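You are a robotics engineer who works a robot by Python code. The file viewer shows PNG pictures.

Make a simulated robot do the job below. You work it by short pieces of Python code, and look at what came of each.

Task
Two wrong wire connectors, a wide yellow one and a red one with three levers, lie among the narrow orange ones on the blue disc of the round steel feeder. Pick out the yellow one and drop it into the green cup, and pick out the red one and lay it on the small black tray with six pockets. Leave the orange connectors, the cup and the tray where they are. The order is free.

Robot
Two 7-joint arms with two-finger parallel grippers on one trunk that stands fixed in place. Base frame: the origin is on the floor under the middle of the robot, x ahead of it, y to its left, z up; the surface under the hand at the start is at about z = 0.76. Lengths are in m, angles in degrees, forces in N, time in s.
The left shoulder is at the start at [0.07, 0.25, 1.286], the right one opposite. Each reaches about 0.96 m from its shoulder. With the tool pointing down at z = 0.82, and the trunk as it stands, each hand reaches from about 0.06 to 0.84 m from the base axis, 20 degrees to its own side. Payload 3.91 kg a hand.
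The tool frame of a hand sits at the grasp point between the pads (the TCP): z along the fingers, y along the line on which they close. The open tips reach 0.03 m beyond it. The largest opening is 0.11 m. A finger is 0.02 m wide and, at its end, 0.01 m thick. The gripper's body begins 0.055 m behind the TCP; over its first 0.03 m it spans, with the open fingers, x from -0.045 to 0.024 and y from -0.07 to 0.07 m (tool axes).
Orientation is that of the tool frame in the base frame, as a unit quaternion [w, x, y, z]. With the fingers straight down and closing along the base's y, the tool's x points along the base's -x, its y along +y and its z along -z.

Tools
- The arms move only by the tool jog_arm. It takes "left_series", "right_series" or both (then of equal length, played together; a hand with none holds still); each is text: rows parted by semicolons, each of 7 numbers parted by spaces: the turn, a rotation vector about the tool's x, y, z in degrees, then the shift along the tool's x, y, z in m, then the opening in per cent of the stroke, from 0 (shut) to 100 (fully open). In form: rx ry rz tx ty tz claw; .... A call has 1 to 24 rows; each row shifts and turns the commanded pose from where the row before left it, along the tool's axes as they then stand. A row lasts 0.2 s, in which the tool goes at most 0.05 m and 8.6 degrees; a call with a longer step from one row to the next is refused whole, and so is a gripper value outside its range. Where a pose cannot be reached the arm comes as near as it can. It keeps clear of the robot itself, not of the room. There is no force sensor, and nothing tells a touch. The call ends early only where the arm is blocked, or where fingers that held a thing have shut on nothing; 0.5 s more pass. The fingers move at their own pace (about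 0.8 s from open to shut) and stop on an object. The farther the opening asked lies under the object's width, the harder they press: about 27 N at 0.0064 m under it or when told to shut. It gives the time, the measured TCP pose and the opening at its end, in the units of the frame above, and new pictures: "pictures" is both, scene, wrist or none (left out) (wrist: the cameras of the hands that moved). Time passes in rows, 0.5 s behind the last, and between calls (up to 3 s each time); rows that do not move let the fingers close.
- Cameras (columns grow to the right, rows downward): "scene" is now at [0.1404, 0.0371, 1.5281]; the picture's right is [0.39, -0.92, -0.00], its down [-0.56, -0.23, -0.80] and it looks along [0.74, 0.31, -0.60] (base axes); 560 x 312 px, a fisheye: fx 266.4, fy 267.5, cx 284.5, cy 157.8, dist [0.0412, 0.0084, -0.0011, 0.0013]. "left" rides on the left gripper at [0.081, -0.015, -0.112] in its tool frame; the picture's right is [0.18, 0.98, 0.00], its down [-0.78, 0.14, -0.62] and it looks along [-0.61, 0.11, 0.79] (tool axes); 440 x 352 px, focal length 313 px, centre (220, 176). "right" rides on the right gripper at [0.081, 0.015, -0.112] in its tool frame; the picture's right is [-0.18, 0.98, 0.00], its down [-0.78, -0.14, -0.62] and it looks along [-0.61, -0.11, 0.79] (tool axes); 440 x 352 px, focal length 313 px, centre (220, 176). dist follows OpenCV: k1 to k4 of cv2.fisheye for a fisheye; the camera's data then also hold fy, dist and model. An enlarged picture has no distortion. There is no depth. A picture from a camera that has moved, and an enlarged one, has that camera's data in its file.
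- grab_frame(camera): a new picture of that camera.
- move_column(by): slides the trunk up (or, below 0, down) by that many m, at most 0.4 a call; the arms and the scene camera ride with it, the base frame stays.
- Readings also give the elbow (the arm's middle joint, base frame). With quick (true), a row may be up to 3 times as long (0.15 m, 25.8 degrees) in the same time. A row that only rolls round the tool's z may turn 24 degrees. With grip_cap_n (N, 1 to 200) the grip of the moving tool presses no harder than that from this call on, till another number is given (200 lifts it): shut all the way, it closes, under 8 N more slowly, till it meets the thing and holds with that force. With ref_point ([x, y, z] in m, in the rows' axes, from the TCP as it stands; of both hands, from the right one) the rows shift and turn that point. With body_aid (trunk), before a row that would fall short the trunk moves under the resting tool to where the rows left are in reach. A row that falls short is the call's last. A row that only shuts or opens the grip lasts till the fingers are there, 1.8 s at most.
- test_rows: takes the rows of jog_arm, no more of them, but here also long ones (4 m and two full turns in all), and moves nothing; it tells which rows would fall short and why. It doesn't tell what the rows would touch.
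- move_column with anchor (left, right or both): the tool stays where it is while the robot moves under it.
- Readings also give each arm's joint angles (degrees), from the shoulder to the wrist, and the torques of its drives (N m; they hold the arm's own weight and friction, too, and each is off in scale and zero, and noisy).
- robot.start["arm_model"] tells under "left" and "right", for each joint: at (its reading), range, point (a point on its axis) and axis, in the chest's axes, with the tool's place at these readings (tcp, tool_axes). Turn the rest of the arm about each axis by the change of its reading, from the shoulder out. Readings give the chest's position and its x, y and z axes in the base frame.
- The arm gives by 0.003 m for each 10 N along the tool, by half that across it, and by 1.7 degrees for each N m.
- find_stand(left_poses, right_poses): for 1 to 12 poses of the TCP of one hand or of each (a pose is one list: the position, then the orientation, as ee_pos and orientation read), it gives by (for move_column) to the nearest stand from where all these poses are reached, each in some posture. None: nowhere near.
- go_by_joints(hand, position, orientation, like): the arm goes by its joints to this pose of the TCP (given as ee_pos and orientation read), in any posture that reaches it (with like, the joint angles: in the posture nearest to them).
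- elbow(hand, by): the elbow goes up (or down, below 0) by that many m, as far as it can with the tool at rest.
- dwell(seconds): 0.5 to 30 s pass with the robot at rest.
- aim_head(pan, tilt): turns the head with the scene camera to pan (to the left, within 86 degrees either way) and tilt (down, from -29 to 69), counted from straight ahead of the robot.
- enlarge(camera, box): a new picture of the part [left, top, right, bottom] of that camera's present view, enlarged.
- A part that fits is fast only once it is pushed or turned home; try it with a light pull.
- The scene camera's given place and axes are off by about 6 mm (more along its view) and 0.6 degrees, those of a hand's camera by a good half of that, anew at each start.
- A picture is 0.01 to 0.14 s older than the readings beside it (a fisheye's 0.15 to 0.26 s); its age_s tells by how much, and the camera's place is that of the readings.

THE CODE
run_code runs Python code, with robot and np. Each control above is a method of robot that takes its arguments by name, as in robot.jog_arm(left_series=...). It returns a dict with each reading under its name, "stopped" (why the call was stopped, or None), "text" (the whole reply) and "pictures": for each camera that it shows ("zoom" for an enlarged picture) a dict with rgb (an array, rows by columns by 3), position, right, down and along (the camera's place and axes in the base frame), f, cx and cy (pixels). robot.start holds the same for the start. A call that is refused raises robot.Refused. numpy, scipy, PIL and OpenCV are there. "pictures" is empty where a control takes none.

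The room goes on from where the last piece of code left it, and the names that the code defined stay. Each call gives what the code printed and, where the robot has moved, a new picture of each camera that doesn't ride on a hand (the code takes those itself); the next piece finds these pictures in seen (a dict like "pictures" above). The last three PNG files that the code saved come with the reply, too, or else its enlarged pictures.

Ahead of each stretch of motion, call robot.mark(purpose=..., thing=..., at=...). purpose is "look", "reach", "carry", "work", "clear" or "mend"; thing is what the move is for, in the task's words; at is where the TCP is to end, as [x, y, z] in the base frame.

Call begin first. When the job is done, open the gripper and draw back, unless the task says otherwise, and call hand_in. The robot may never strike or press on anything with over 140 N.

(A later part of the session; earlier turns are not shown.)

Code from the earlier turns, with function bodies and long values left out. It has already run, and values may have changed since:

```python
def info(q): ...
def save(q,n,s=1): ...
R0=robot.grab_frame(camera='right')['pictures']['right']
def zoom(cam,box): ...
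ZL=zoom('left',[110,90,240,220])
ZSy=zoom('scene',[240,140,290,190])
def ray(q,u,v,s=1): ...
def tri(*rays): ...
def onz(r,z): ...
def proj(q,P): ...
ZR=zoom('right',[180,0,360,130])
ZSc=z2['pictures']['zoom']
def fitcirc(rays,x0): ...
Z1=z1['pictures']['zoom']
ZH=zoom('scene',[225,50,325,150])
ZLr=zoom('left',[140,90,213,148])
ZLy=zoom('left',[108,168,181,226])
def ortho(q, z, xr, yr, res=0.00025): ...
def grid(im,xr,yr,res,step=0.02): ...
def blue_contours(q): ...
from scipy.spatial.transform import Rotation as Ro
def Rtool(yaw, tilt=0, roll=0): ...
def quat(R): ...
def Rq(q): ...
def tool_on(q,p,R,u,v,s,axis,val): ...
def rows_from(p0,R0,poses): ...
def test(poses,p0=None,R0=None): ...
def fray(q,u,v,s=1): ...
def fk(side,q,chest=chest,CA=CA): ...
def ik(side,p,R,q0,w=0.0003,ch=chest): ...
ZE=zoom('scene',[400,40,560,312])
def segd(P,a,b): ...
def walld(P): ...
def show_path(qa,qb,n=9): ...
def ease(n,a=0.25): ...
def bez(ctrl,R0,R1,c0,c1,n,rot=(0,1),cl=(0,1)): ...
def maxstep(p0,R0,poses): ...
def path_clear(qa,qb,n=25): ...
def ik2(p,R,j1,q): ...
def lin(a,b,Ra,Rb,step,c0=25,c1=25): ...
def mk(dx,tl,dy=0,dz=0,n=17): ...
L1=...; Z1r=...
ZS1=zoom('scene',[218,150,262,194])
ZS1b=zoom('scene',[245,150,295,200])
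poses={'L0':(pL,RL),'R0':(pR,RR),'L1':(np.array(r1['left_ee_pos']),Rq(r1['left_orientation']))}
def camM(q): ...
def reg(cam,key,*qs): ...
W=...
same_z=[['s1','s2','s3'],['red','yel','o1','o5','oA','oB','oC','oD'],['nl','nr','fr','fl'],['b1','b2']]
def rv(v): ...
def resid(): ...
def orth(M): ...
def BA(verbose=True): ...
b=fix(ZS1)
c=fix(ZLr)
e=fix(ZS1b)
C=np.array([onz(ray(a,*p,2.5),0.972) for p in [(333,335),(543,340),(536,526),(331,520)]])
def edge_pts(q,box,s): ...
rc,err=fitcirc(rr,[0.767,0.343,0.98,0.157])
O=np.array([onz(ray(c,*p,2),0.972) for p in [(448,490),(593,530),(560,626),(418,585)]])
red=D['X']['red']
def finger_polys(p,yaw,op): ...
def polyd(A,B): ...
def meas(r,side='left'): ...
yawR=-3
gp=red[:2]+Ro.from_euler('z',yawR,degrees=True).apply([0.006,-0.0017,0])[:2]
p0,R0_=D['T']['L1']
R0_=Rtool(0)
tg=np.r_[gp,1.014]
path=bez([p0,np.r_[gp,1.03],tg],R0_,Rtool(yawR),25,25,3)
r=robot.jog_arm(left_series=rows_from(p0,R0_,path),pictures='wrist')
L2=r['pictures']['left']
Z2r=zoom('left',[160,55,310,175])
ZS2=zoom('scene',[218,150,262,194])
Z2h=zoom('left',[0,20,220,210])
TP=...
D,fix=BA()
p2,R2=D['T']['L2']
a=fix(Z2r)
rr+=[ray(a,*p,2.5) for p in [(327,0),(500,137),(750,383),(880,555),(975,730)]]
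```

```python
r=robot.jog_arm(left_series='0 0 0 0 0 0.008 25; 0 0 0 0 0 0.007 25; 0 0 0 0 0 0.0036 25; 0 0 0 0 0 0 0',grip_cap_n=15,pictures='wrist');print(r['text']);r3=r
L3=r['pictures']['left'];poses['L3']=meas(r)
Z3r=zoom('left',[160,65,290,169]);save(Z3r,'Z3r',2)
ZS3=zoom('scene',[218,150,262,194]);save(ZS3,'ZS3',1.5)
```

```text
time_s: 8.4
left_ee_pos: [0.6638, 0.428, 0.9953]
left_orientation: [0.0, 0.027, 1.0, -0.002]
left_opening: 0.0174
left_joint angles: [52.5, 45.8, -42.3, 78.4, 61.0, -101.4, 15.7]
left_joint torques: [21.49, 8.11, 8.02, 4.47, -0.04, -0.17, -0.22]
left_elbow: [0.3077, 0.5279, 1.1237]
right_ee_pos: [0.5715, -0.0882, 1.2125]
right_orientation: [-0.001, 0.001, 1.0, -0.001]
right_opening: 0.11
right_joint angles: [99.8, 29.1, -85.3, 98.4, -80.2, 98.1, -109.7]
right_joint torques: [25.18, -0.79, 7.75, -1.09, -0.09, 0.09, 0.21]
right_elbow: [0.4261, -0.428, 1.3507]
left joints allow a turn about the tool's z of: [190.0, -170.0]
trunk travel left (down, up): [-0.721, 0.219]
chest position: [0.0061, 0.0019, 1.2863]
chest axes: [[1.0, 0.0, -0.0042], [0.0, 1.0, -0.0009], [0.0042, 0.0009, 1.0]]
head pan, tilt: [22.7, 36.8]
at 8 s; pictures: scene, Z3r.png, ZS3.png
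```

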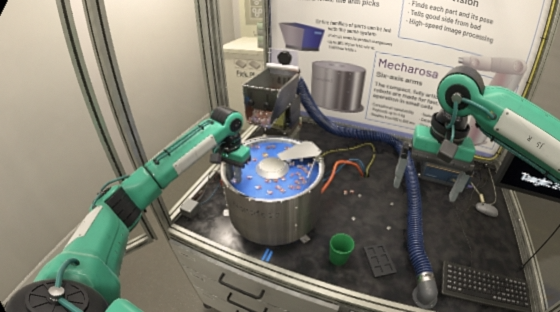

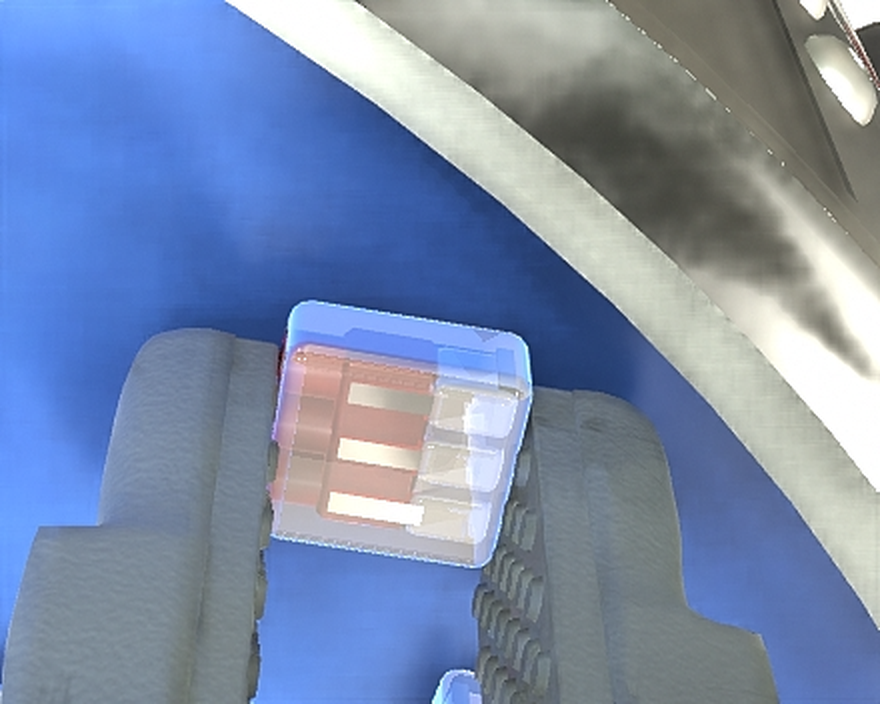

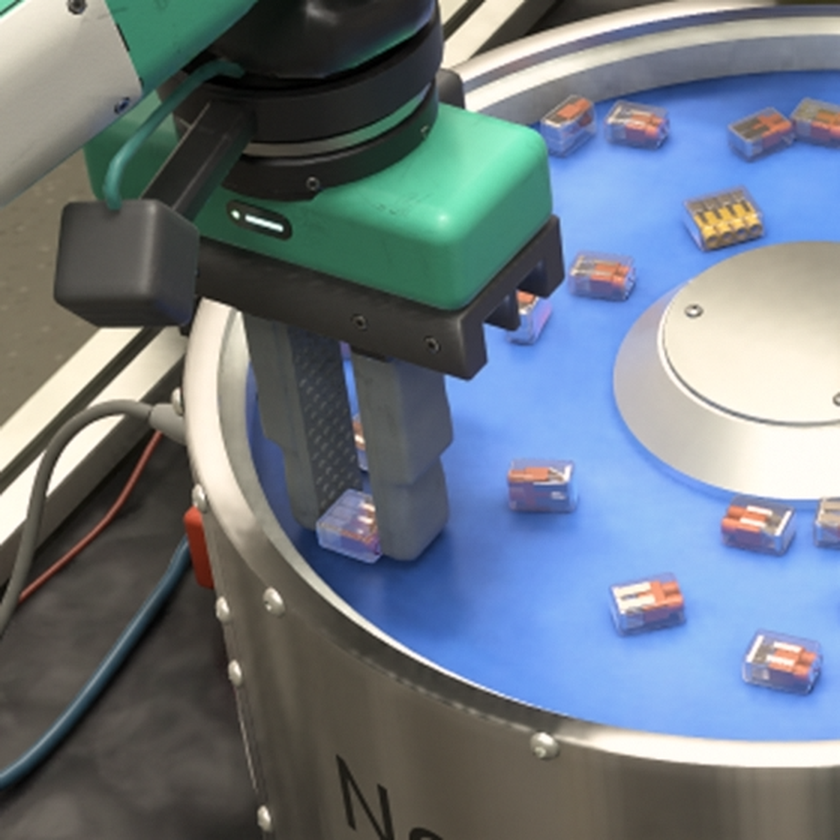

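```python
reg('L','L3',L3,Z3r);reg('S','S0',ZE)
a=fix(ZR)
pk={'nl':[(238,156),(283,216),(238,257),(191,201)],'ml':[(303,241),(349,300),(304,340),(257,281)],'nr':[(158,228),(204,286),(160,324),(113,268)]}
for k,v in pk.items():
    C=np.array([onz(ray(a,*p,2),0.7685) for p in v]);print(k,C.mean(0),[(float(np.linalg.norm(C[(i+1)%4]-C[i]).round(4)),float(np.degrees(np.arctan2(*(C[(i+1)%4]-C[i])[1::-1])).round(1))) for i in range(4)])
cr=[ray(a,*p,2) for p in [(577,250),(680,349),(836,190),(735,83),(620,135),(790,298)]]+[ray(fix(ZSc),*p,1.5) for p in [(136,280),(205,225),(299,305),(230,363),(165,340),(270,248)]]
cup,e=fitcirc(cr,[0.65,0.05,0.85,0.04]);print('cup',cup,e)
foot=onz(ray(ZE,482,632,1.5),0.76);print('cable foot',foot)
o,d=ray(ZE,690,492,1.5);P=o+d*np.linalg.norm((foot-o)[:2])/np.linalg.norm(d[:2]);print('monitor',P,onz(ray(ZE,345,412,1.5),P[2]),onz(ray(ZE,738,494,1.5),P[2]))
print('hose',[onz(ray(fix(R0),*p,2),0.80) for p in ((250,60),(300,175),(370,270))])
p3,R3=poses['L3'];R3=Rtool(-3)
hovT=np.array([0.638,-0.081,0.835])
n=18
path=bez([p3,p3+[0,0,0.12],[0.65,0.36,1.08],[0.625,0.10,1.08],[0.638,-0.085,1.0],hovT],R3,Rtool(29.5),0,0,n,rot=(0.1,0.85))
print(np.array([p for p,_,_ in path]),maxstep(p3,R3,path))
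pR,RR=meas(r3,'right')
pr=bez([pR,[0.54,-0.23,1.2125]],RR,RR,100,100,10);pr+=[pr[-1]]*(n-10)
ex=[(hovT-[0,0,0.04],Rtool(29.5),0)]
print(robot.test_rows(left_series=rows_from(p3,R3,path+ex),right_series=rows_from(pR,RR,pr+pr[-1:]))['text'])
```

```text
nl [ 0.6355 -0.0853  0.7685] [(0.0252, 29.2), (0.0207, -58.3), (0.025, -148.7), (0.0216, 122.0)]
ml [ 0.6675 -0.0667  0.7685] [(0.0268, 30.3), (0.0212, -57.4), (0.0275, -150.2), (0.021, 120.8)]
nr [ 0.6536 -0.1167  0.7685] [(0.0256, 28.9), (0.0209, -59.9), (0.0257, -150.5), (0.0212, 119.9)]
cup [0.6451 0.0547 0.8427 0.0383] 0.0005962575990047236
cable foot [ 0.7942 -0.666   0.76  ]
monitor [ 0.8    -0.6606  1.0773] [ 0.8064 -0.354   1.0773] [ 0.8163 -0.7064  1.0773]
hose [array([ 0.5803, -0.2412,  0.8   ]), array([ 0.6769, -0.2318,  0.8   ]), array([ 0.7802, -0.1948,  0.8   ])]
[[ 0.6638  0.4278  1.0059]
 [ 0.6632  0.4244  1.0297]
 [ 0.6604  0.4062  1.0588]
 [ 0.6557  0.3673  1.0735]
 [ 0.6512  0.3228  1.0761]
 [ 0.6473  0.2781  1.0733]
 [ 0.6441  0.2336  1.0673]
 [ 0.6415  0.1895  1.0588]
 [ 0.6393  0.1459  1.0479]
 [ 0.6377  0.1031  1.0343]
 [ 0.6366  0.0614  1.0175]
 [ 0.6361  0.0216  0.9967]
 [ 0.6361 -0.0152  0.9709]
 [ 0.6366 -0.0466  0.9389]
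 [ 0.6373 -0.0682  0.9027]
 [ 0.6378 -0.0784  0.8693]
 [ 0.638  -0.0809  0.8455]
 [ 0.638  -0.081   0.835 ]] [0.045 2.894]
every row is in reach
at 8 s; pictures: scene
```

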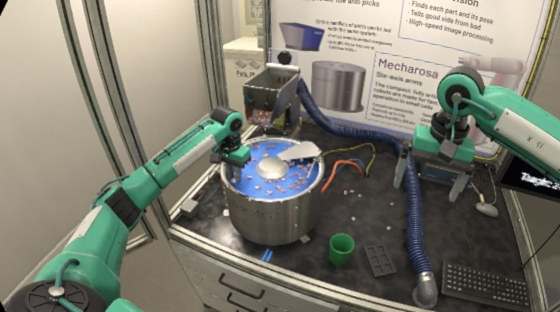

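```python
hovT=np.array([0.6404,-0.0825,0.83]);n=20
path=bez([p3,p3+[0,0,0.12],[0.65,0.36,1.07],[0.63,0.10,1.06],[0.64,-0.085,0.98],hovT],R3,Rtool(30),0,0,n,rot=(0.1,0.85))
pr=bez([pR,[0.54,-0.23,1.2125]],RR,RR,100,100,10);pr+=[pr[-1]]*(n-10)
robot.mark(purpose='carry',thing='red connector',at=[0.6404,-0.0825,0.799])
r=robot.jog_arm(left_series=rows_from(p3,R3,path),right_series=rows_from(pR,RR,pr),pictures='wrist');print(r['text']);r4=r
L4=r['pictures']['left'];poses['L4']=meas(r);save(L4,'L4',2)
Z4=zoom('left',[110,40,310,200]);save(Z4,'Z4',2.5)
ZS4=zoom('scene',[345,225,405,285]);save(ZS4,'ZS4',2)
reg('L','L4',L4,Z4);reg('S','S4',ZS4)
```

```text
time_s: 13.7
left_ee_pos: [0.6416, -0.0826, 0.8298]
left_orientation: [-0.001, -0.26, 0.965, 0.0]
left_opening: 0.0173
left_joint angles: [57.1, -3.9, -73.3, 52.5, 52.9, -83.4, 83.7]
left_joint torques: [23.99, -4.6, 5.8, 5.36, -0.02, -0.18, -0.15]
left_elbow: [0.407, 0.2039, 1.0776]
right_ee_pos: [0.5385, -0.2314, 1.2135]
right_orientation: [-0.001, 0.001, 1.0, 0.0]
right_opening: 0.11
right_joint angles: [99.6, 49.0, -83.8, 109.3, -79.6, 100.5, -118.4]
right_joint torques: [21.5, -2.3, 7.57, -0.77, -0.02, 0.05, 0.24]
right_elbow: [0.3432, -0.5422, 1.3361]
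left joints allow a turn about the tool's z of: [260.0, -100.0]
right joints allow a turn about the tool's z of: [290.0, -50.0]
trunk travel left (down, up): [-0.721, 0.219]
chest position: [0.0059, -0.0017, 1.2861]
chest axes: [[1.0, 0.0, -0.0043], [0.0, 1.0, 0.0013], [0.0043, -0.0013, 1.0]]
head pan, tilt: [22.7, 36.8]
at 14 s; pictures: scene, L4.png, Z4.png, ZS4.png
```

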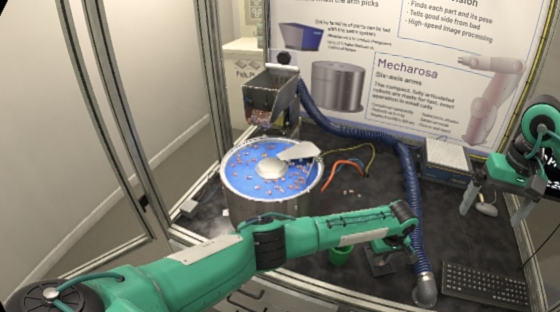

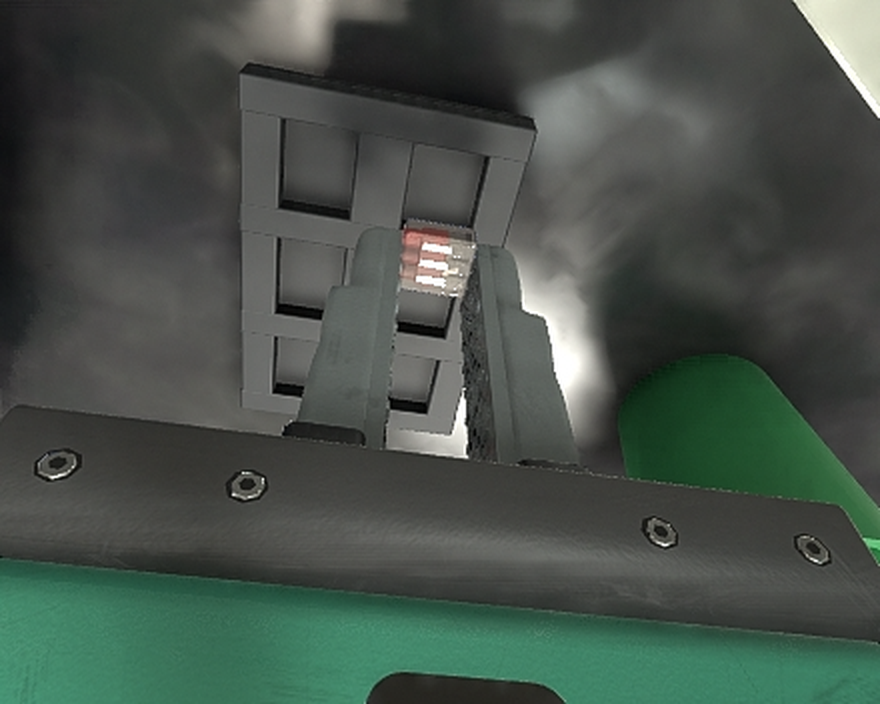

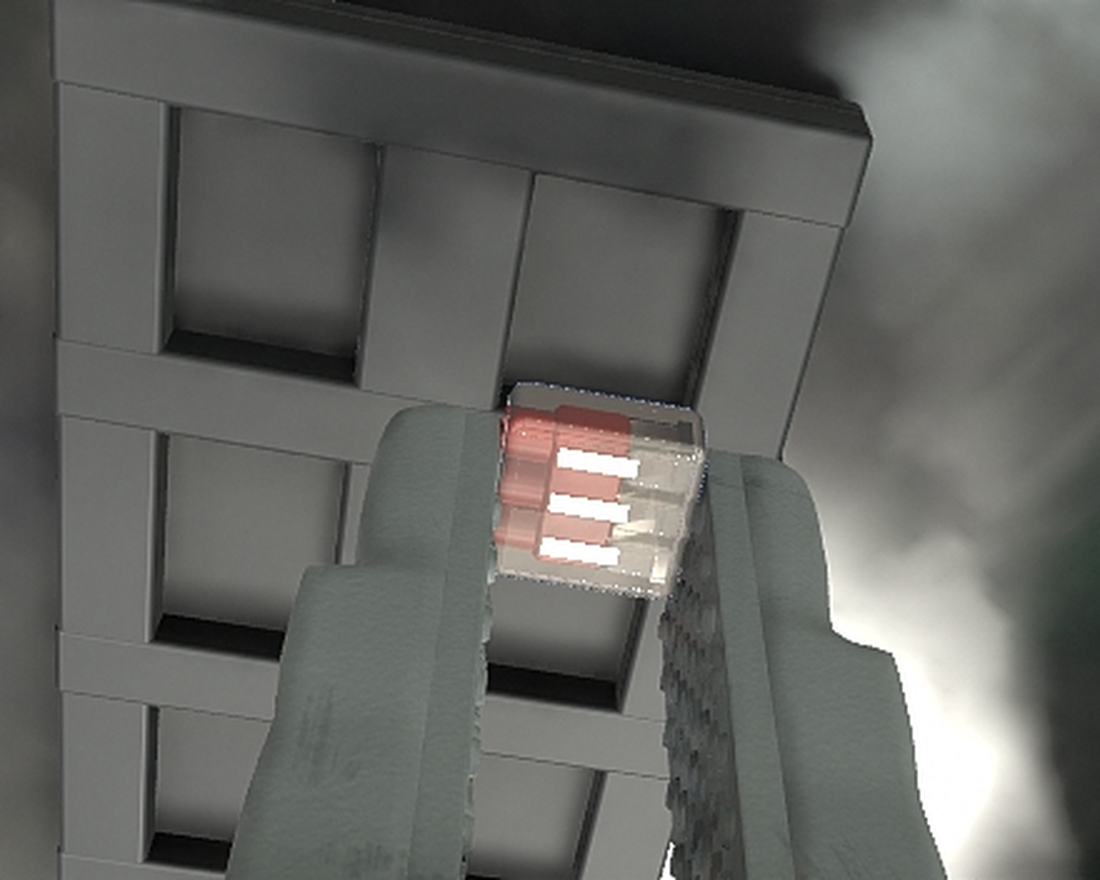

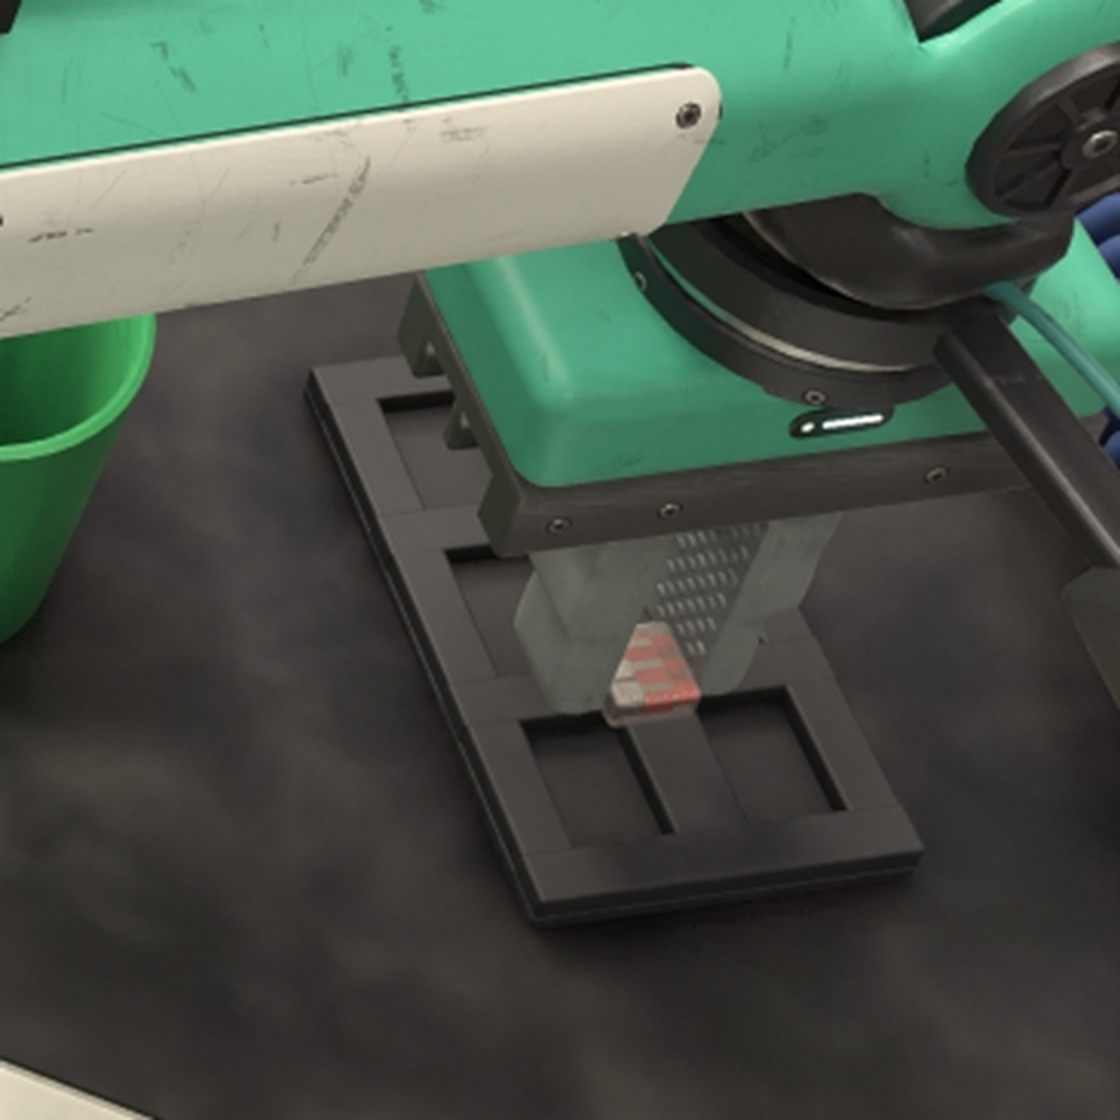

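```python
W['nl']+=[(Z4,873,140,2.5)];W['nr']+=[(L4,239,71,2)];W['fr']+=[(L4,241,405,2)];W['fl']+=[(L4,452,434,2)]
W['pa']=[(Z4,160,352,2.5),(ZR,160,324,2),(ZSc,566,459,1.5)]
W['pb']=[(Z4,358,388,2.5),(ZR,204,286,2),(ZSc,524,464,1.5)]
W['pc']=[(Z4,163,102,2.5),(ZR,113,268,2),(ZSc,593,512,1.5)]
same_z[2]+=['pa','pb','pc']
D,fix=BA()
p4,R4=D['T']['L4'];zt=np.mean([D['X'][k][2] for k in same_z[2]]);print('tray top',zt)
a=fix(Z4)
def tl(u,v,z): return R4.T@(onz(ray(a,u,v,2.5),z)-p4)
for uv in ((533,173),(743,210),(500,408),(358,388),(384,145),(160,352),(163,102),(622,713)): print(uv,tl(*uv,zt))
for dz in (0.003,0.004,0.005): print('floor far edge',dz,tl(260,343,zt-dz),tl(260,370,zt))
for uv,z in (((503,412),0.023),((704,445),0.023),((668,600),0.023),((494,575),0.023),((600,394),0.0323)): print('conn',tool_on(a,p4,R4,*uv,2.5,2,z))
```

```text
rms 0.507774556884594 2.9289853019847154
S [-0.0033 -0.0054 -0.0064 -0.0003  0.0041  0.007 ]
L [ 0.0013 -0.0015 -0.0011 -0.0035  0.0026  0.0017]
R [ 0.0024  0.0012 -0.0032  0.0039 -0.0034 -0.0047]
L0 [-0.0005  0.0006  0.0003 -0.      0.0006  0.0008]
L1 [ 0.0006 -0.0001 -0.0002  0.0003 -0.001   0.0003]
L2 [-0.0001 -0.0012 -0.0001  0.0005  0.0005 -0.0004]
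L3 [ 0. -0. -0. -0. -0.  0.]
L4 [ 0.0001  0.0002 -0.      0.0003 -0.0005  0.0007]
R0 [-0.0001  0.     -0.0001 -0.0001  0.0009 -0.0001]
S0 [-0.0001  0.0001  0.0001  0.0001 -0.      0.0003]
S1 [ 0.0001 -0.0001 -0.     -0.      0.     -0.0002]
S2 [ 0.      0.      0.     -0.     -0.     -0.0001]
S4 [ 0.  0.  0.  0. -0. -0.]
g [-0.0001  0.0003  0.0001  0.0012  0.001   0.0003 -0.0041]
s1 [0.7607 0.3768 0.9823] [0.0007 0.0004 0.0008]
s2 [0.7988 0.3317 0.9821] [0.0008 0.0005 0.0008]
s3 [0.7409 0.3217 0.9821] [0.0006 0.0004 0.0008]
red [0.6583 0.4288 0.9674] [0.0005 0.0004 0.0007]
yel [0.8221 0.3974 0.9674] [0.0008 0.0005 0.0008]
o1 [0.6892 0.4425 0.9676] [0.0006 0.0005 0.0008]
o4 [0.7581 0.4303 0.9686] [0.001  0.0006 0.0011]
o5 [0.7826 0.4188 0.9673] [0.0007 0.0005 0.0008]
oA [0.6609 0.3423 0.9674] [0.0005 0.0004 0.0007]
oB [0.6545 0.3007 0.9677] [0.0006 0.0004 0.0007]
oC [0.6997 0.3284 0.9676] [0.0006 0.0004 0.0007]
oD [0.7094 0.3059 0.9673] [0.0006 0.0004 0.0007]
ra [0.6366 0.461  0.9854] [0.0005 0.0004 0.0008]
rb [0.6095 0.4213 0.9853] [0.0005 0.0004 0.0008]
rc [0.6352 0.4594 0.9464] [0.0005 0.0005 0.0009]
nl [ 0.6032 -0.0778  0.7703] [0.0005 0.0005 0.0011]
nr [ 0.6425 -0.1467  0.7703] [0.0007 0.0005 0.0012]
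fr [ 0.7458 -0.0877  0.7702] [0.0009 0.0005 0.0012]
fl [ 0.7066 -0.019   0.7704] [0.0008 0.0006 0.0011]
b1 [0.8322 0.0414 0.7592] [0.0024 0.0007 0.0031]
b2 [ 0.8322 -0.0983  0.7592] [0.0023 0.0008 0.0031]
pa [ 0.6684 -0.1195  0.7704] [0.0007 0.0004 0.0012]
pb [ 0.6581 -0.1011  0.7704] [0.0007 0.0004 0.0012]
pc [ 0.6457 -0.133   0.7702] [0.0007 0.0004 0.0012]
tray top 0.7703116082426202
(533, 173) [ 0.0216 -0.0093  0.0595]
(743, 210) [0.0216 0.0122 0.0595]
(500, 408) [-0.0046 -0.0089  0.0594]
(358, 388) [-0.005  -0.0244  0.0594]
(384, 145) [ 0.0217 -0.0242  0.0595]
(160, 352) [-0.0045 -0.0455  0.0594]
(163, 102) [ 0.0221 -0.0458  0.0595]
(622, 713) [-0.0432  0.0119  0.0594]
floor far edge 0.003 [-0.0031 -0.0355  0.0624] [-0.0047 -0.0349  0.0594]
floor far edge 0.004 [-0.0036 -0.0356  0.0634] [-0.0047 -0.0349  0.0594]
floor far edge 0.005 [-0.0041 -0.0357  0.0644] [-0.0047 -0.0349  0.0594]
conn [ 0.0138 -0.0096  0.023 ]
conn [0.0137 0.0081 0.023 ]
conn [-0.0026  0.0083  0.023 ]
conn [-0.0028 -0.008   0.023 ]
conn [ 0.0123 -0.0008  0.0323]
at 14 s; pictures: none, as the robot has not moved
```

```python
robot.mark(purpose='carry',thing='red connector',at=[0.6383,-0.0824,0.8013])
r=robot.jog_arm(left_series='0 0 0 0.0018 0.0012 0.008 0; 0 0 0 0.0011 0.0007 0.010 0; 0 0 0 0 0 0.007 0; 0 0 0 0 0 0.0035 0',pictures='wrist');print(r['text']);r5=r
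L5=r['pictures']['left'];poses['L5']=meas(r)
Z5=zoom('left',[130,65,290,193]);save(Z5,'Z5',2.5)
ZS5=zoom('scene',[355,238,400,283]);save(ZS5,'ZS5',1.5)
```

```text
time_s: 14.7
left_ee_pos: [0.638, -0.082, 0.8015]
left_orientation: [-0.001, -0.26, 0.965, 0.0]
left_opening: 0.0173
left_joint angles: [55.3, -4.9, -73.8, 49.4, 51.7, -80.7, 82.5]
left_joint torques: [23.19, -4.18, 5.18, 5.79, -0.05, -0.05, -0.12]
left_elbow: [0.3979, 0.197, 1.0655]
right_ee_pos: [0.5384, -0.2316, 1.2134]
right_orientation: [-0.001, 0.001, 1.0, 0.0]
right_opening: 0.11
right_joint angles: [99.6, 49.0, -83.8, 109.3, -79.6, 100.5, -118.4]
right_joint torques: [21.27, -2.26, 7.41, -0.75, -0.04, 0.02, 0.2]
right_elbow: [0.3432, -0.5422, 1.3361]
left joints allow a turn about the tool's z of: [260.0, -100.0]
trunk travel left (down, up): [-0.721, 0.219]
chest position: [0.0058, -0.0021, 1.2861]
chest axes: [[1.0, 0.0, -0.0042], [0.0, 1.0, 0.0015], [0.0042, -0.0015, 1.0]]
head pan, tilt: [22.7, 36.8]
at 15 s; pictures: scene, Z5.png, ZS5.png
```

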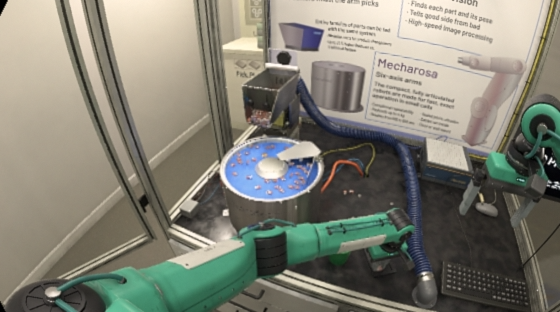

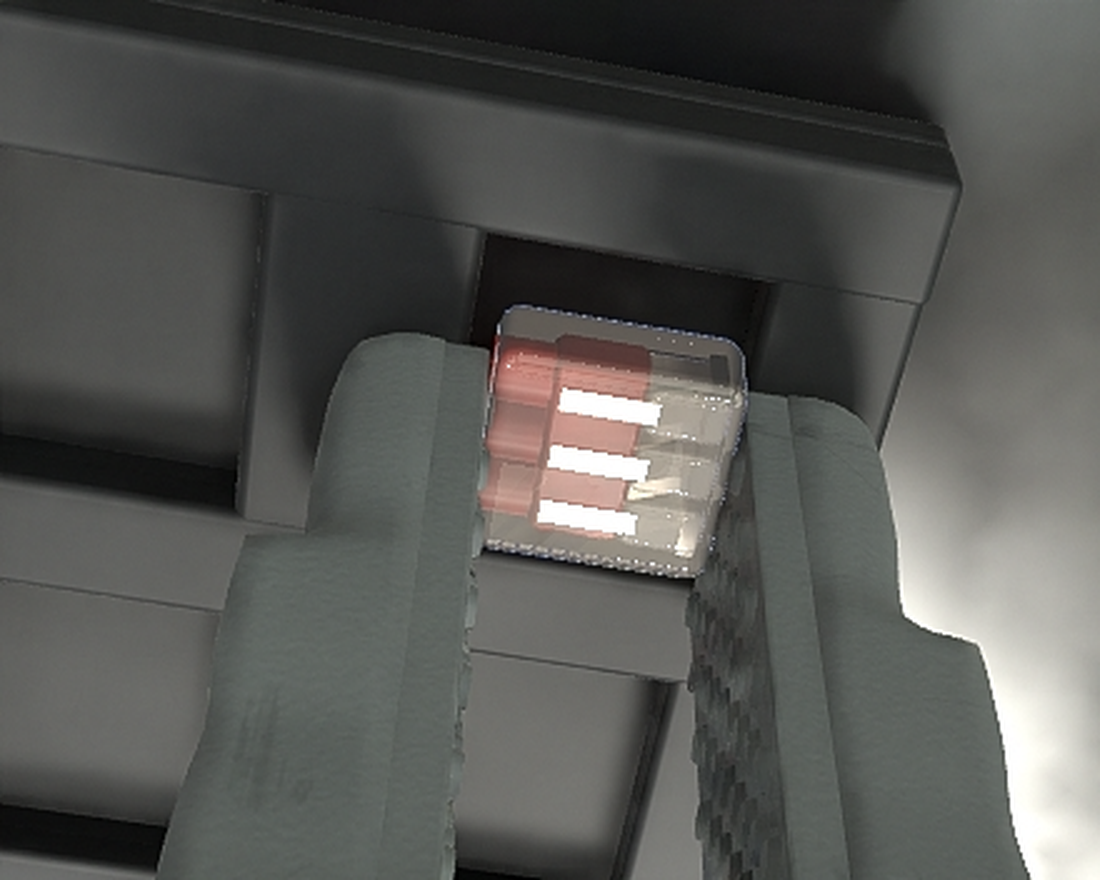

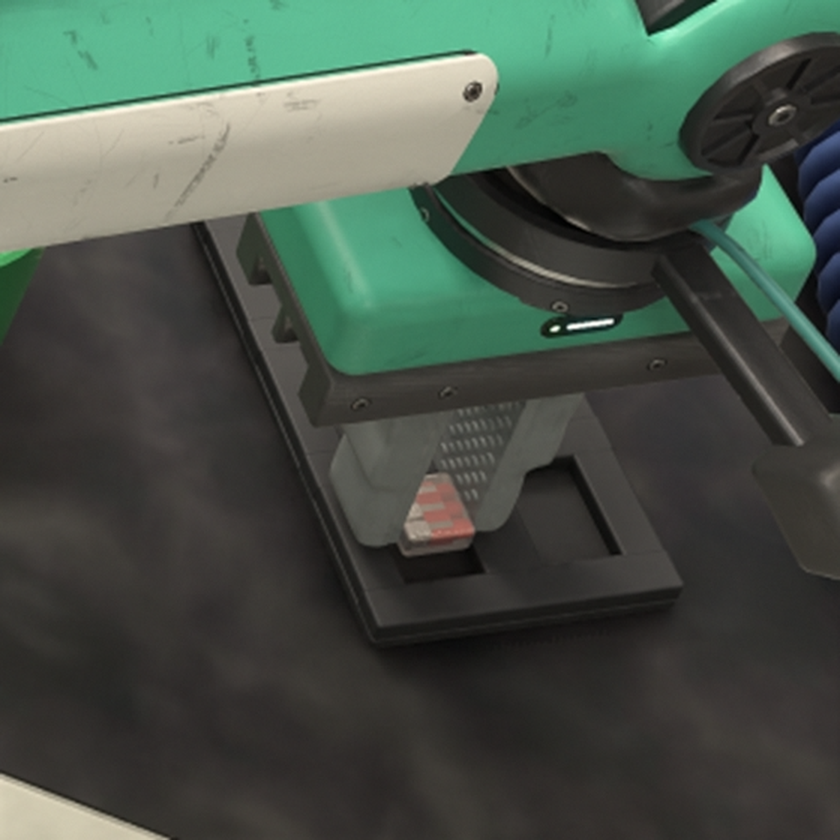

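```python
robot.mark(purpose='clear',thing='red connector',at=[0.638,-0.082,0.84])
r=robot.jog_arm(left_series='0 0 0 0 0 0 31; 0 0 0 0 0 -0.008 31; 0 0 0 0 0 -0.016 31; 0 0 0 0 0 -0.015 31',pictures='wrist');print(r['text']);r6=r
poses['L6']=meas(r)
Z6=zoom('left',[130,20,290,148]);save(Z6,'Z6',2)
p6=poses['L6'][0];R6=Rtool(30.1)
pre=np.array([0.75,0.315,1.115]);n=18
path=bez([p6,p6+[0,0,0.13],[0.66,0.08,1.13],pre],R6,Rtool(48,25),31,31,n,rot=(0.1,0.95))
print(np.array([p for p,_,_ in path]),maxstep(p6,R6,path))
ex=[(np.array([0.817,0.392,0.995]),Rtool(48,25),31),(np.array([0.79,0.36,1.07]),Rtool(48,25),31),(np.array([0.66,0.1,1.05]),Rtool(35,15),31),(np.array([0.645,0.054,0.88]),Rtool(30,10),31)]
print(robot.test_rows(left_series=rows_from(p6,R6,path+ex))['text'])
```

```text
time_s: 16.1
left_ee_pos: [0.6381, -0.0827, 0.8415]
left_orientation: [-0.001, -0.26, 0.965, 0.0]
left_opening: 0.0342
left_joint angles: [57.0, -3.2, -72.2, 55.0, 52.2, -85.3, 84.5]
left_joint torques: [23.78, -4.67, 5.82, 5.28, 0.05, -0.21, -0.18]
left_elbow: [0.4053, 0.2103, 1.076]
right_ee_pos: [0.5384, -0.2314, 1.2134]
right_orientation: [-0.001, 0.001, 1.0, 0.0]
right_opening: 0.11
right_joint angles: [99.6, 49.0, -83.8, 109.3, -79.6, 100.5, -118.4]
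right_joint torques: [21.32, -1.52, 7.36, -0.91, -0.06, 0.11, 0.22]
right_elbow: [0.3432, -0.5422, 1.3361]
left joints allow a turn about the tool's z of: [260.0, -100.0]
trunk travel left (down, up): [-0.721, 0.219]
chest position: [0.0058, -0.0019, 1.2861]
chest axes: [[1.0, 0.0, -0.0042], [0.0, 1.0, 0.0014], [0.0042, -0.0014, 1.0]]
head pan, tilt: [22.7, 36.8]
[[ 0.6381 -0.0825  0.8501]
 [ 0.6384 -0.0803  0.8696]
 [ 0.6395 -0.0734  0.8973]
 [ 0.6417 -0.0602  0.929 ]
 [ 0.6452 -0.0416  0.9602]
 [ 0.6497 -0.0191  0.9888]
 [ 0.6553  0.0063  1.0145]
 [ 0.6618  0.0342  1.0373]
 [ 0.6693  0.064   1.0571]
 [ 0.6776  0.0954  1.0741]
 [ 0.6869  0.1279  1.088 ]
 [ 0.6969  0.1613  1.0991]
 [ 0.7076  0.1953  1.1074]
 [ 0.7191  0.2296  1.1128]
 [ 0.7304  0.262   1.1155]
 [ 0.7401  0.2888  1.116 ]
 [ 0.747   0.3071  1.1154]
 [ 0.75    0.315   1.115 ]] [0.037 2.41 ]
every row is in reach
at 16 s; pictures: scene, Z6.png
```

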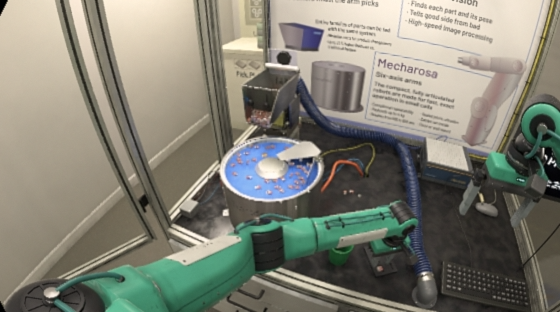

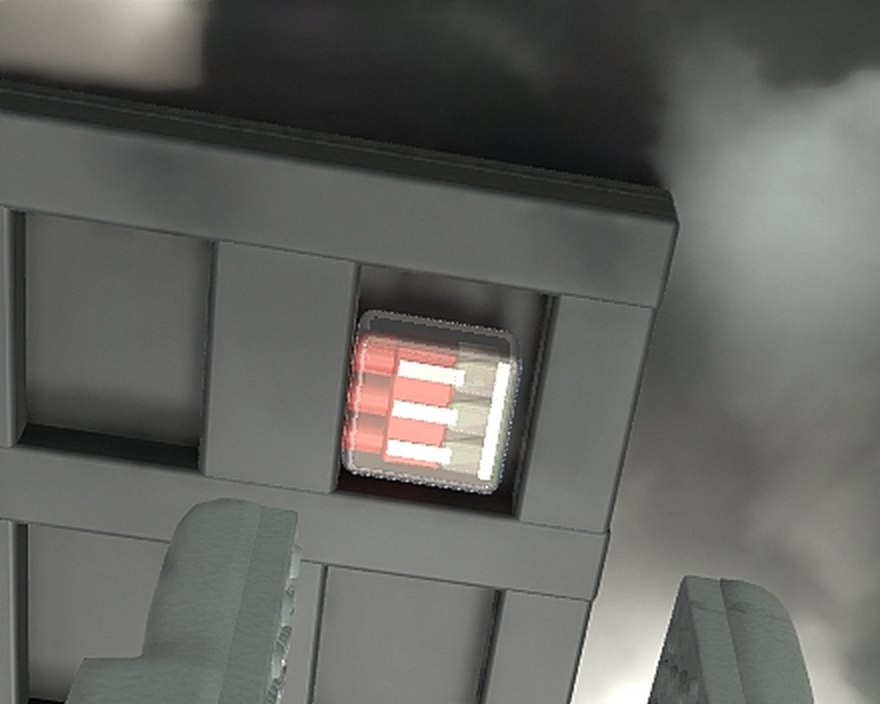

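```python
robot.mark(purpose='reach',thing='yellow connector',at=[0.817,0.392,0.996])
r=robot.jog_arm(left_series=rows_from(p6,R6,path),pictures='wrist');print(r['text']);r7=r
L7=r['pictures']['left'];poses['L7']=meas(r);save(L7,'L7',2)
Z7=zoom('left',[100,50,340,242]);save(Z7,'Z7',2.5)
reg('L','L7',L7,Z7)
```

```text
time_s: 20.9
left_ee_pos: [0.7481, 0.3155, 1.1138]
left_orientation: [0.196, -0.398, 0.892, 0.089]
left_opening: 0.0342
left_joint angles: [78.1, 36.6, -69.9, 79.0, 52.6, -98.5, 83.3]
left_joint torques: [24.37, 1.99, 8.78, 2.57, -0.4, -0.22, -0.16]
left_elbow: [0.3965, 0.4708, 1.2247]
right_ee_pos: [0.538, -0.2306, 1.2137]
right_orientation: [-0.001, 0.001, 1.0, -0.001]
right_opening: 0.11
right_joint angles: [99.6, 49.1, -83.8, 109.4, -79.6, 100.5, -118.4]
right_joint torques: [21.43, -1.55, 7.53, -0.9, -0.03, 0.06, 0.24]
right_elbow: [0.3432, -0.5422, 1.3361]
left joints allow a turn about the tool's z of: [260.0, -150.0]
trunk travel left (down, up): [-0.721, 0.219]
chest position: [0.0061, -0.0001, 1.287]
chest axes: [[1.0, 0.0, -0.0043], [0.0, 1.0, 0.0001], [0.0043, -0.0001, 1.0]]
head pan, tilt: [22.7, 36.8]
at 21 s; pictures: scene, L7.png, Z7.png
```

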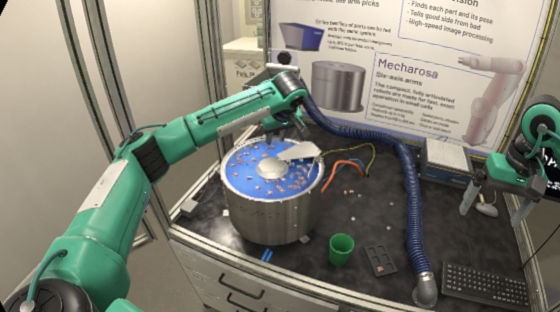

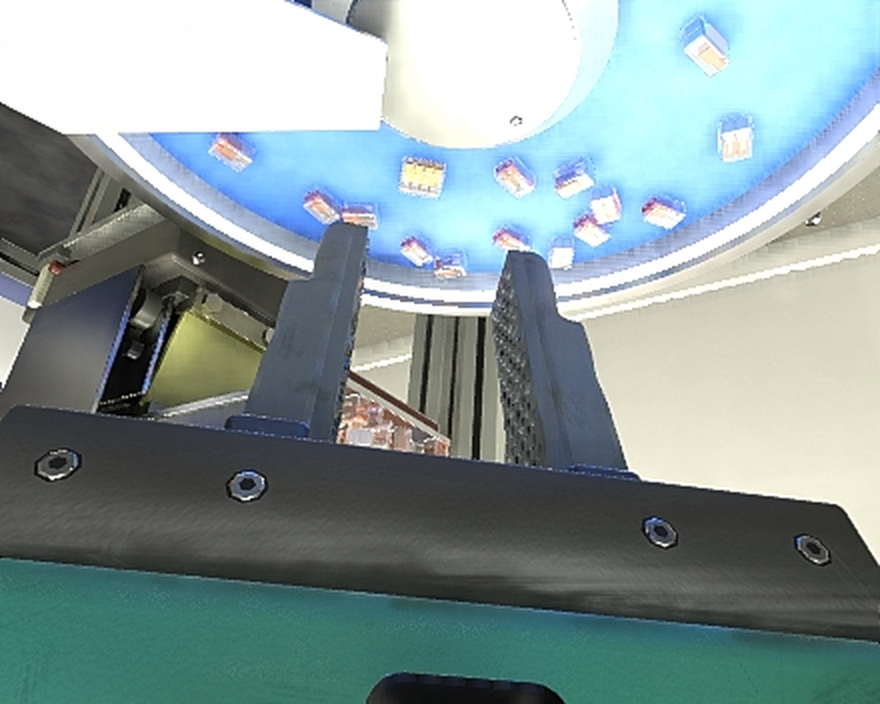

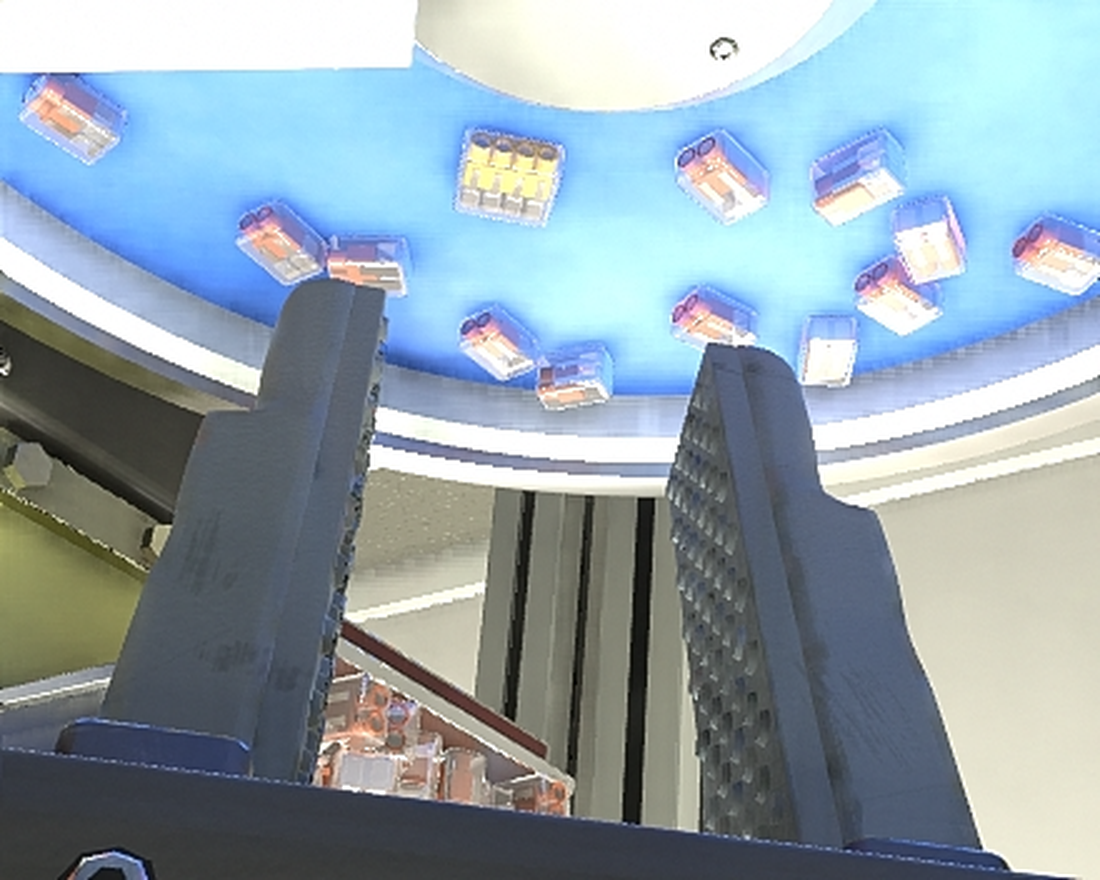

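```python
W['yel']+=[(Z7,510,177,2.5)];W['s1']+=[(Z7,723,48,2.5)];W['o5']+=[(Z7,723,176,2.5)];W['o4']+=[(Z7,858,176,2.5)]
W['o1']+=[(L7,735,138,2)]
D,fix=BA(False)
for k in ('yel','o5','o1','s1'): print(k,D['X'][k],[np.round((proj(fix(q),D['X'][k])*s-[u,v]),1).tolist() for q,u,v,s in W[k]])
print(D['L7'])
a=fix(Z7);h=fix(ZH)
lip,e=tri(ray(a,573,777,2.5),ray(h,205,622,1.5));print('lip left',lip,e)
lipr=onz(ray(h,390,659,1.5),lip[2]);print(lipr)
yc=(lip[1]+lipr[1])/2
o,d=ray(h,312,341,1.5);top=o+d*(yc-o[1])/d[1];print('top',onz(ray(h,155,316,1.5),top[2]),onz(ray(h,470,366,1.5),top[2]))
pc1,e=tri(ray(a,412,66,2.5),ray(fix(ZSy),568,297,1.5),ray(fix(ZL),39,595,2));print('plate',pc1,e)
pc2=onz(ray(fix(ZS1b),745,330,2),pc1[2]);pc0=onz(ray(fix(ZS1b),1095,30,2),pc1[2]);print(pc2,pc0)
C=np.array([onz(ray(a,*p,2.5),0.972) for p in [(460,150),(562,166),(545,227),(453,210)]]);print(C.mean(0),[(float(np.linalg.norm(C[(i+1)%4]-C[i]).round(4)),float(np.degrees(np.arctan2(*(C[(i+1)%4]-C[i])[1::-1])).round(1))) for i in range(4)])
C=np.array([onz(ray(fix(ZLy),*p,2),0.972) for p in [(348,412),(458,335),(546,420),(438,490)]]);print(C.mean(0),[(float(np.linalg.norm(C[(i+1)%4]-C[i]).round(4)),float(np.degrees(np.arctan2(*(C[(i+1)%4]-C[i])[1::-1])).round(1))) for i in range(4)])
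print('nb',[onz(ray(a,*p,2.5),0.9675) for p in ((368,266),(283,243),(500,342))])
yel=D['X']['yel']
def box_pts(x,y,z,n=7): return np.array(np.meshgrid(np.linspace(*x,n),np.linspace(*y,n),np.linspace(*z,n))).reshape(3,-1).T
for tilt in (10,15,20,25):
    R=Rtool(48,tilt);hd=np.array([np.cos(np.radians(48)),np.sin(np.radians(48)),0])
    low=np.r_[yel[:2],0.9645]-hd*0.0075
    p=low-R@[0.0096,0,0.03]
    body=p+box_pts((-0.045,0.024),(-0.07,0.07),(-0.055,-0.10),15)@R.T
    wr=p+box_pts((-0.05,0.05),(-0.05,0.05),(-0.1,-0.24))@R.T
    fing=p+np.vstack([box_pts((-.01,.01),(-.017,-.028),(0,0.03)),box_pts((-.01,.01),(-.017,-.033),(-0.055,0.003),11)])@R.T
    def dh(P): return np.min(np.linalg.norm(np.maximum(0,np.stack([lip[0]-P[:,0],lipr[1]-np.clip((P[:,2]-lip[2])*0.25,0,0.03)-P[:,1],lip[2]-0.005-P[:,2]],1)),axis=1))
    print(tilt,p,'hopper',dh(body).round(3),dh(wr).round(3),'plate',min(min(segd(P,pc1,pc0),segd(P,pc1,pc2)) for P in fing).round(4),robot.test_rows(left_series=rows_from(*poses['L7'],[(p,R,31)]))['text'])
```

```text
yel [0.8213 0.3972 0.9674] [[0.0, -0.2], [-0.9, 0.0], [-1.3, -0.6]]
o5 [0.7819 0.4185 0.9672] [[-0.8, 0.1], [-1.4, -0.1], [-0.6, 0.1]]
o1 [0.6889 0.4423 0.9673] [[0.7, -0.5], [1.5, 0.0], [0.4, 1.0]]
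s1 [0.7604 0.3766 0.9819] [[0.3, 1.0], [0.2, -0.2], [0.5, 0.7], [0.4, 1.8], [1.1, 1.2]]
[ 0.0004  0.0002  0.0004  0.0013 -0.0012 -0.0017]
lip left [0.8453 0.4739 1.0723] [0.0004091876873026051, 0.0004091876873025432]
[0.8475 0.3842 1.0723]
top [0.8781 0.5033 1.1974] [0.8788 0.3582 1.1974]
plate [0.7973 0.3387 1.0022] [0.00023225467213892155, 0.0003295050405864358, 0.000226099656291557]
[0.7729 0.3118 1.0022] [0.9073 0.2808 1.0022]
[0.821 0.396 0.972] [(0.0209, 139.2), (0.019, 46.7), (0.02, -43.5), (0.0181, -130.6)]
[0.8197 0.3975 0.972 ] [(0.0214, 139.6), (0.0178, 42.4), (0.0206, -41.6), (0.0173, -135.4)]
nb [array([0.8666, 0.406 , 0.9675]), array([0.879 , 0.3904, 0.9675]), array([0.8557, 0.4442, 0.9675])]
10 [0.8191 0.3948 0.9957] hopper 0.0 0.0 plate 0.0401 every row is in reach
15 [0.8173 0.3927 0.996 ] hopper 0.0 0.0 plate 0.0362 every row is in reach
20 [0.8154 0.3907 0.996 ] hopper 0.0 0.0 plate 0.0319 every row is in reach
25 [0.8136 0.3887 0.9957] hopper 0.004 0.008 plate 0.0275 every row is in reach
at 21 s; pictures: scene
```

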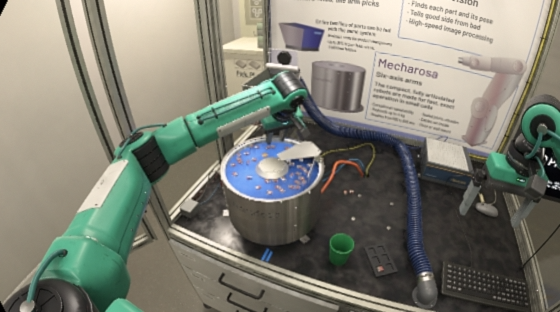

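```python
hub=np.array([0.7664,0.3434])
def clear(p,R):
    body=p+box_pts((-0.045,0.024),(-0.07,0.07),(-0.055,-0.10),15)@R.T
    wr=p+box_pts((-0.05,0.05),(-0.05,0.05),(-0.1,-0.24))@R.T
    camb=p+box_pts((0.065,0.115),(-0.04,0.01),(-0.095,-0.15))@R.T
    fing=p+np.vstack([box_pts((-.01,.01),(s*.017,s*.028),(0,0.03)) for s in (1,-1)]+[box_pts((-.01,.01),(s*.017,s*.033),(-0.055,0.003),9) for s in (1,-1)])@R.T
    rr=np.linalg.norm(fing[:,:2]-hub,axis=1)
    dhub=min(min(segd(np.array([a,b]),(0.057,0.965),(0.043,0.982)),segd(np.array([a,b]),(0,0.982),(0.043,0.982))) for a,b in zip(rr,fing[:,2]))
    return dict(hop=float(min(dh(body),dh(wr),dh(fing)).round(3)),plate=float(min(min(segd(P,pc1,pc0),segd(P,pc1,pc2)) for P in fing).round(3)),hub=round(float(dhub),3),bodyz=float(body[:,2].min().round(3)),cam=camb[camb[:,2].argmin()].round(3))
def gpose(tilt,back=0.004):
    R=Rtool(48,tilt);return np.r_[yel[:2],0.9645]-hd*back-R@[0.0096,0,0.03],R
for tilt in (30,33,36,39):
    p,R=gpose(tilt);print(tilt,p)
    for s in (0,0.02,0.04,0.07): print('   ',s,clear(p-R[:,2]*s,R))
```

```text
30 [0.8141 0.3892 0.9953]
    0 {'hop': 0.007, 'plate': 0.026, 'hub': 0.014, 'bodyz': 1.031, 'cam': array([0.745, 0.253, 1.02 ])}
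    0.02 {'hop': 0.014, 'plate': 0.026, 'hub': 0.016, 'bodyz': 1.048, 'cam': array([0.739, 0.246, 1.037])}
    0.04 {'hop': 0.021, 'plate': 0.027, 'hub': 0.02, 'bodyz': 1.066, 'cam': array([0.732, 0.238, 1.055])}
    0.07 {'hop': 0.031, 'plate': 0.029, 'hub': 0.043, 'bodyz': 1.092, 'cam': array([0.722, 0.227, 1.081])}
33 [0.8131 0.3881 0.9949]
    0 {'hop': 0.012, 'plate': 0.023, 'hub': 0.013, 'bodyz': 1.028, 'cam': array([0.744, 0.251, 1.012])}
    0.02 {'hop': 0.02, 'plate': 0.023, 'hub': 0.015, 'bodyz': 1.045, 'cam': array([0.736, 0.243, 1.029])}
    0.04 {'hop': 0.028, 'plate': 0.024, 'hub': 0.018, 'bodyz': 1.061, 'cam': array([0.729, 0.235, 1.045])}
    0.07 {'hop': 0.04, 'plate': 0.026, 'hub': 0.041, 'bodyz': 1.087, 'cam': array([0.718, 0.223, 1.071])}
36 [0.812  0.3869 0.9944]
    0 {'hop': 0.017, 'plate': 0.02, 'hub': 0.013, 'bodyz': 1.025, 'cam': array([0.742, 0.249, 1.004])}
    0.02 {'hop': 0.026, 'plate': 0.02, 'hub': 0.014, 'bodyz': 1.041, 'cam': array([0.734, 0.241, 1.02 ])}
    0.04 {'hop': 0.035, 'plate': 0.02, 'hub': 0.016, 'bodyz': 1.057, 'cam': array([0.726, 0.232, 1.036])}
    0.07 {'hop': 0.048, 'plate': 0.022, 'hub': 0.039, 'bodyz': 1.081, 'cam': array([0.715, 0.219, 1.06 ])}
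39 [0.811  0.3857 0.9939]
    0 {'hop': 0.022, 'plate': 0.016, 'hub': 0.012, 'bodyz': 1.021, 'cam': array([0.741, 0.248, 0.995])}
    0.02 {'hop': 0.033, 'plate': 0.016, 'hub': 0.013, 'bodyz': 1.037, 'cam': array([0.732, 0.239, 1.011])}
    0.04 {'hop': 0.042, 'plate': 0.017, 'hub': 0.015, 'bodyz': 1.053, 'cam': array([0.724, 0.229, 1.026])}
    0.07 {'hop': 0.053, 'plate': 0.019, 'hub': 0.037, 'bodyz': 1.076, 'cam': array([0.711, 0.215, 1.05 ])}
at 21 s; pictures: none, as the robot has not moved
```

```python
pf,e=tri(ray(fix(L7),62,133,2),ray(fix(Z1),414,149));print('plate far',pf,e)
pg,Rg=gpose(35,0.0045);up=np.array([0,0,1.])*np.cos(np.radians(22))-hd*np.sin(np.radians(22))
tg=pg+up*0.025
p7=D['T']['L7'][0];R7=Rtool(48,25)
path=bez([p7,pg+up*0.075,tg],R7,Rg,31,31,8,rot=(0,0.7))
for p,R,c in path: print(p,clear(p,R))
t=robot.test_rows(left_series=rows_from(p7,R7,path+[(pg,Rg,31)]))['text'];print(t)
if t.startswith('every') and pf[2]<1.012:
    robot.mark(purpose='reach',thing='yellow connector',at=[float(v) for v in pg])
    r=robot.jog_arm(left_series=rows_from(p7,R7,path),pictures='wrist');print(r['text']);r8=r
    L8=r['pictures']['left'];poses['L8']=meas(r);save(L8,'L8',2)
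    Z8=zoom('left',[130,50,330,210]);save(Z8,'Z8',2.5)
    ZS8=zoom('scene',[230,90,330,190]);save(ZS8,'ZS8',1.8)
    reg('L','L8',L8,Z8)
```

```text
plate far [0.9144 0.2821 0.9976] [0.0009227200252612451, 0.0009227200252614348]
[0.7529 0.3206 1.1092] {'hop': 0.073, 'plate': 0.076, 'hub': 0.096, 'bodyz': 1.148, 'cam': array([0.686, 0.186, 1.144])}
[0.7621 0.331  1.0981] {'hop': 0.063, 'plate': 0.065, 'hub': 0.085, 'bodyz': 1.135, 'cam': array([0.694, 0.196, 1.128])}
[0.772  0.3421 1.0851] {'hop': 0.054, 'plate': 0.052, 'hub': 0.072, 'bodyz': 1.121, 'cam': array([0.703, 0.206, 1.11 ])}
[0.7813 0.3526 1.0714] {'hop': 0.045, 'plate': 0.039, 'hub': 0.059, 'bodyz': 1.105, 'cam': array([0.712, 0.216, 1.091])}
[0.7899 0.3623 1.0566] {'hop': 0.037, 'plate': 0.031, 'hub': 0.044, 'bodyz': 1.089, 'cam': array([0.72 , 0.225, 1.07 ])}
[0.7977 0.3709 1.0408] {'hop': 0.029, 'plate': 0.03, 'hub': 0.03, 'bodyz': 1.072, 'cam': array([0.728, 0.234, 1.053])}
[0.8035 0.3775 1.0253] {'hop': 0.023, 'plate': 0.027, 'hub': 0.022, 'bodyz': 1.057, 'cam': array([0.734, 0.24 , 1.037])}
[0.8058 0.3799 1.0178] {'hop': 0.021, 'plate': 0.026, 'hub': 0.019, 'bodyz': 1.049, 'cam': array([0.736, 0.243, 1.03 ])}
every row is in reach
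time_s: 22.9
left_ee_pos: [0.807, 0.38, 1.0164]
left_orientation: [0.274, -0.39, 0.87, 0.124]
left_opening: 0.0342
left_joint angles: [73.0, 34.6, -75.5, 65.4, 40.8, -81.3, 80.6]
left_joint torques: [25.87, 3.32, 8.67, 2.71, -0.44, -0.08, -0.12]
left_elbow: [0.3958, 0.4595, 1.19]
right_ee_pos: [0.5379, -0.2306, 1.2137]
right_orientation: [-0.001, 0.001, 1.0, -0.001]
right_opening: 0.11
right_joint angles: [99.7, 49.1, -83.8, 109.4, -79.5, 100.5, -118.4]
right_joint torques: [21.83, -2.36, 7.54, -1.14, 0.01, 0.16, 0.18]
right_elbow: [0.3417, -0.5402, 1.3377]
left joints allow a turn about the tool's z of: [260.0, -150.0]
trunk travel left (down, up): [-0.721, 0.219]
chest position: [0.0066, 0.0, 1.2857]
chest axes: [[1.0, 0.0, -0.0044], [0.0, 1.0, 0.0], [0.0044, 0.0, 1.0]]
head pan, tilt: [22.7, 36.8]
at 23 s; pictures: scene, L8.png, Z8.png, ZS8.png
```

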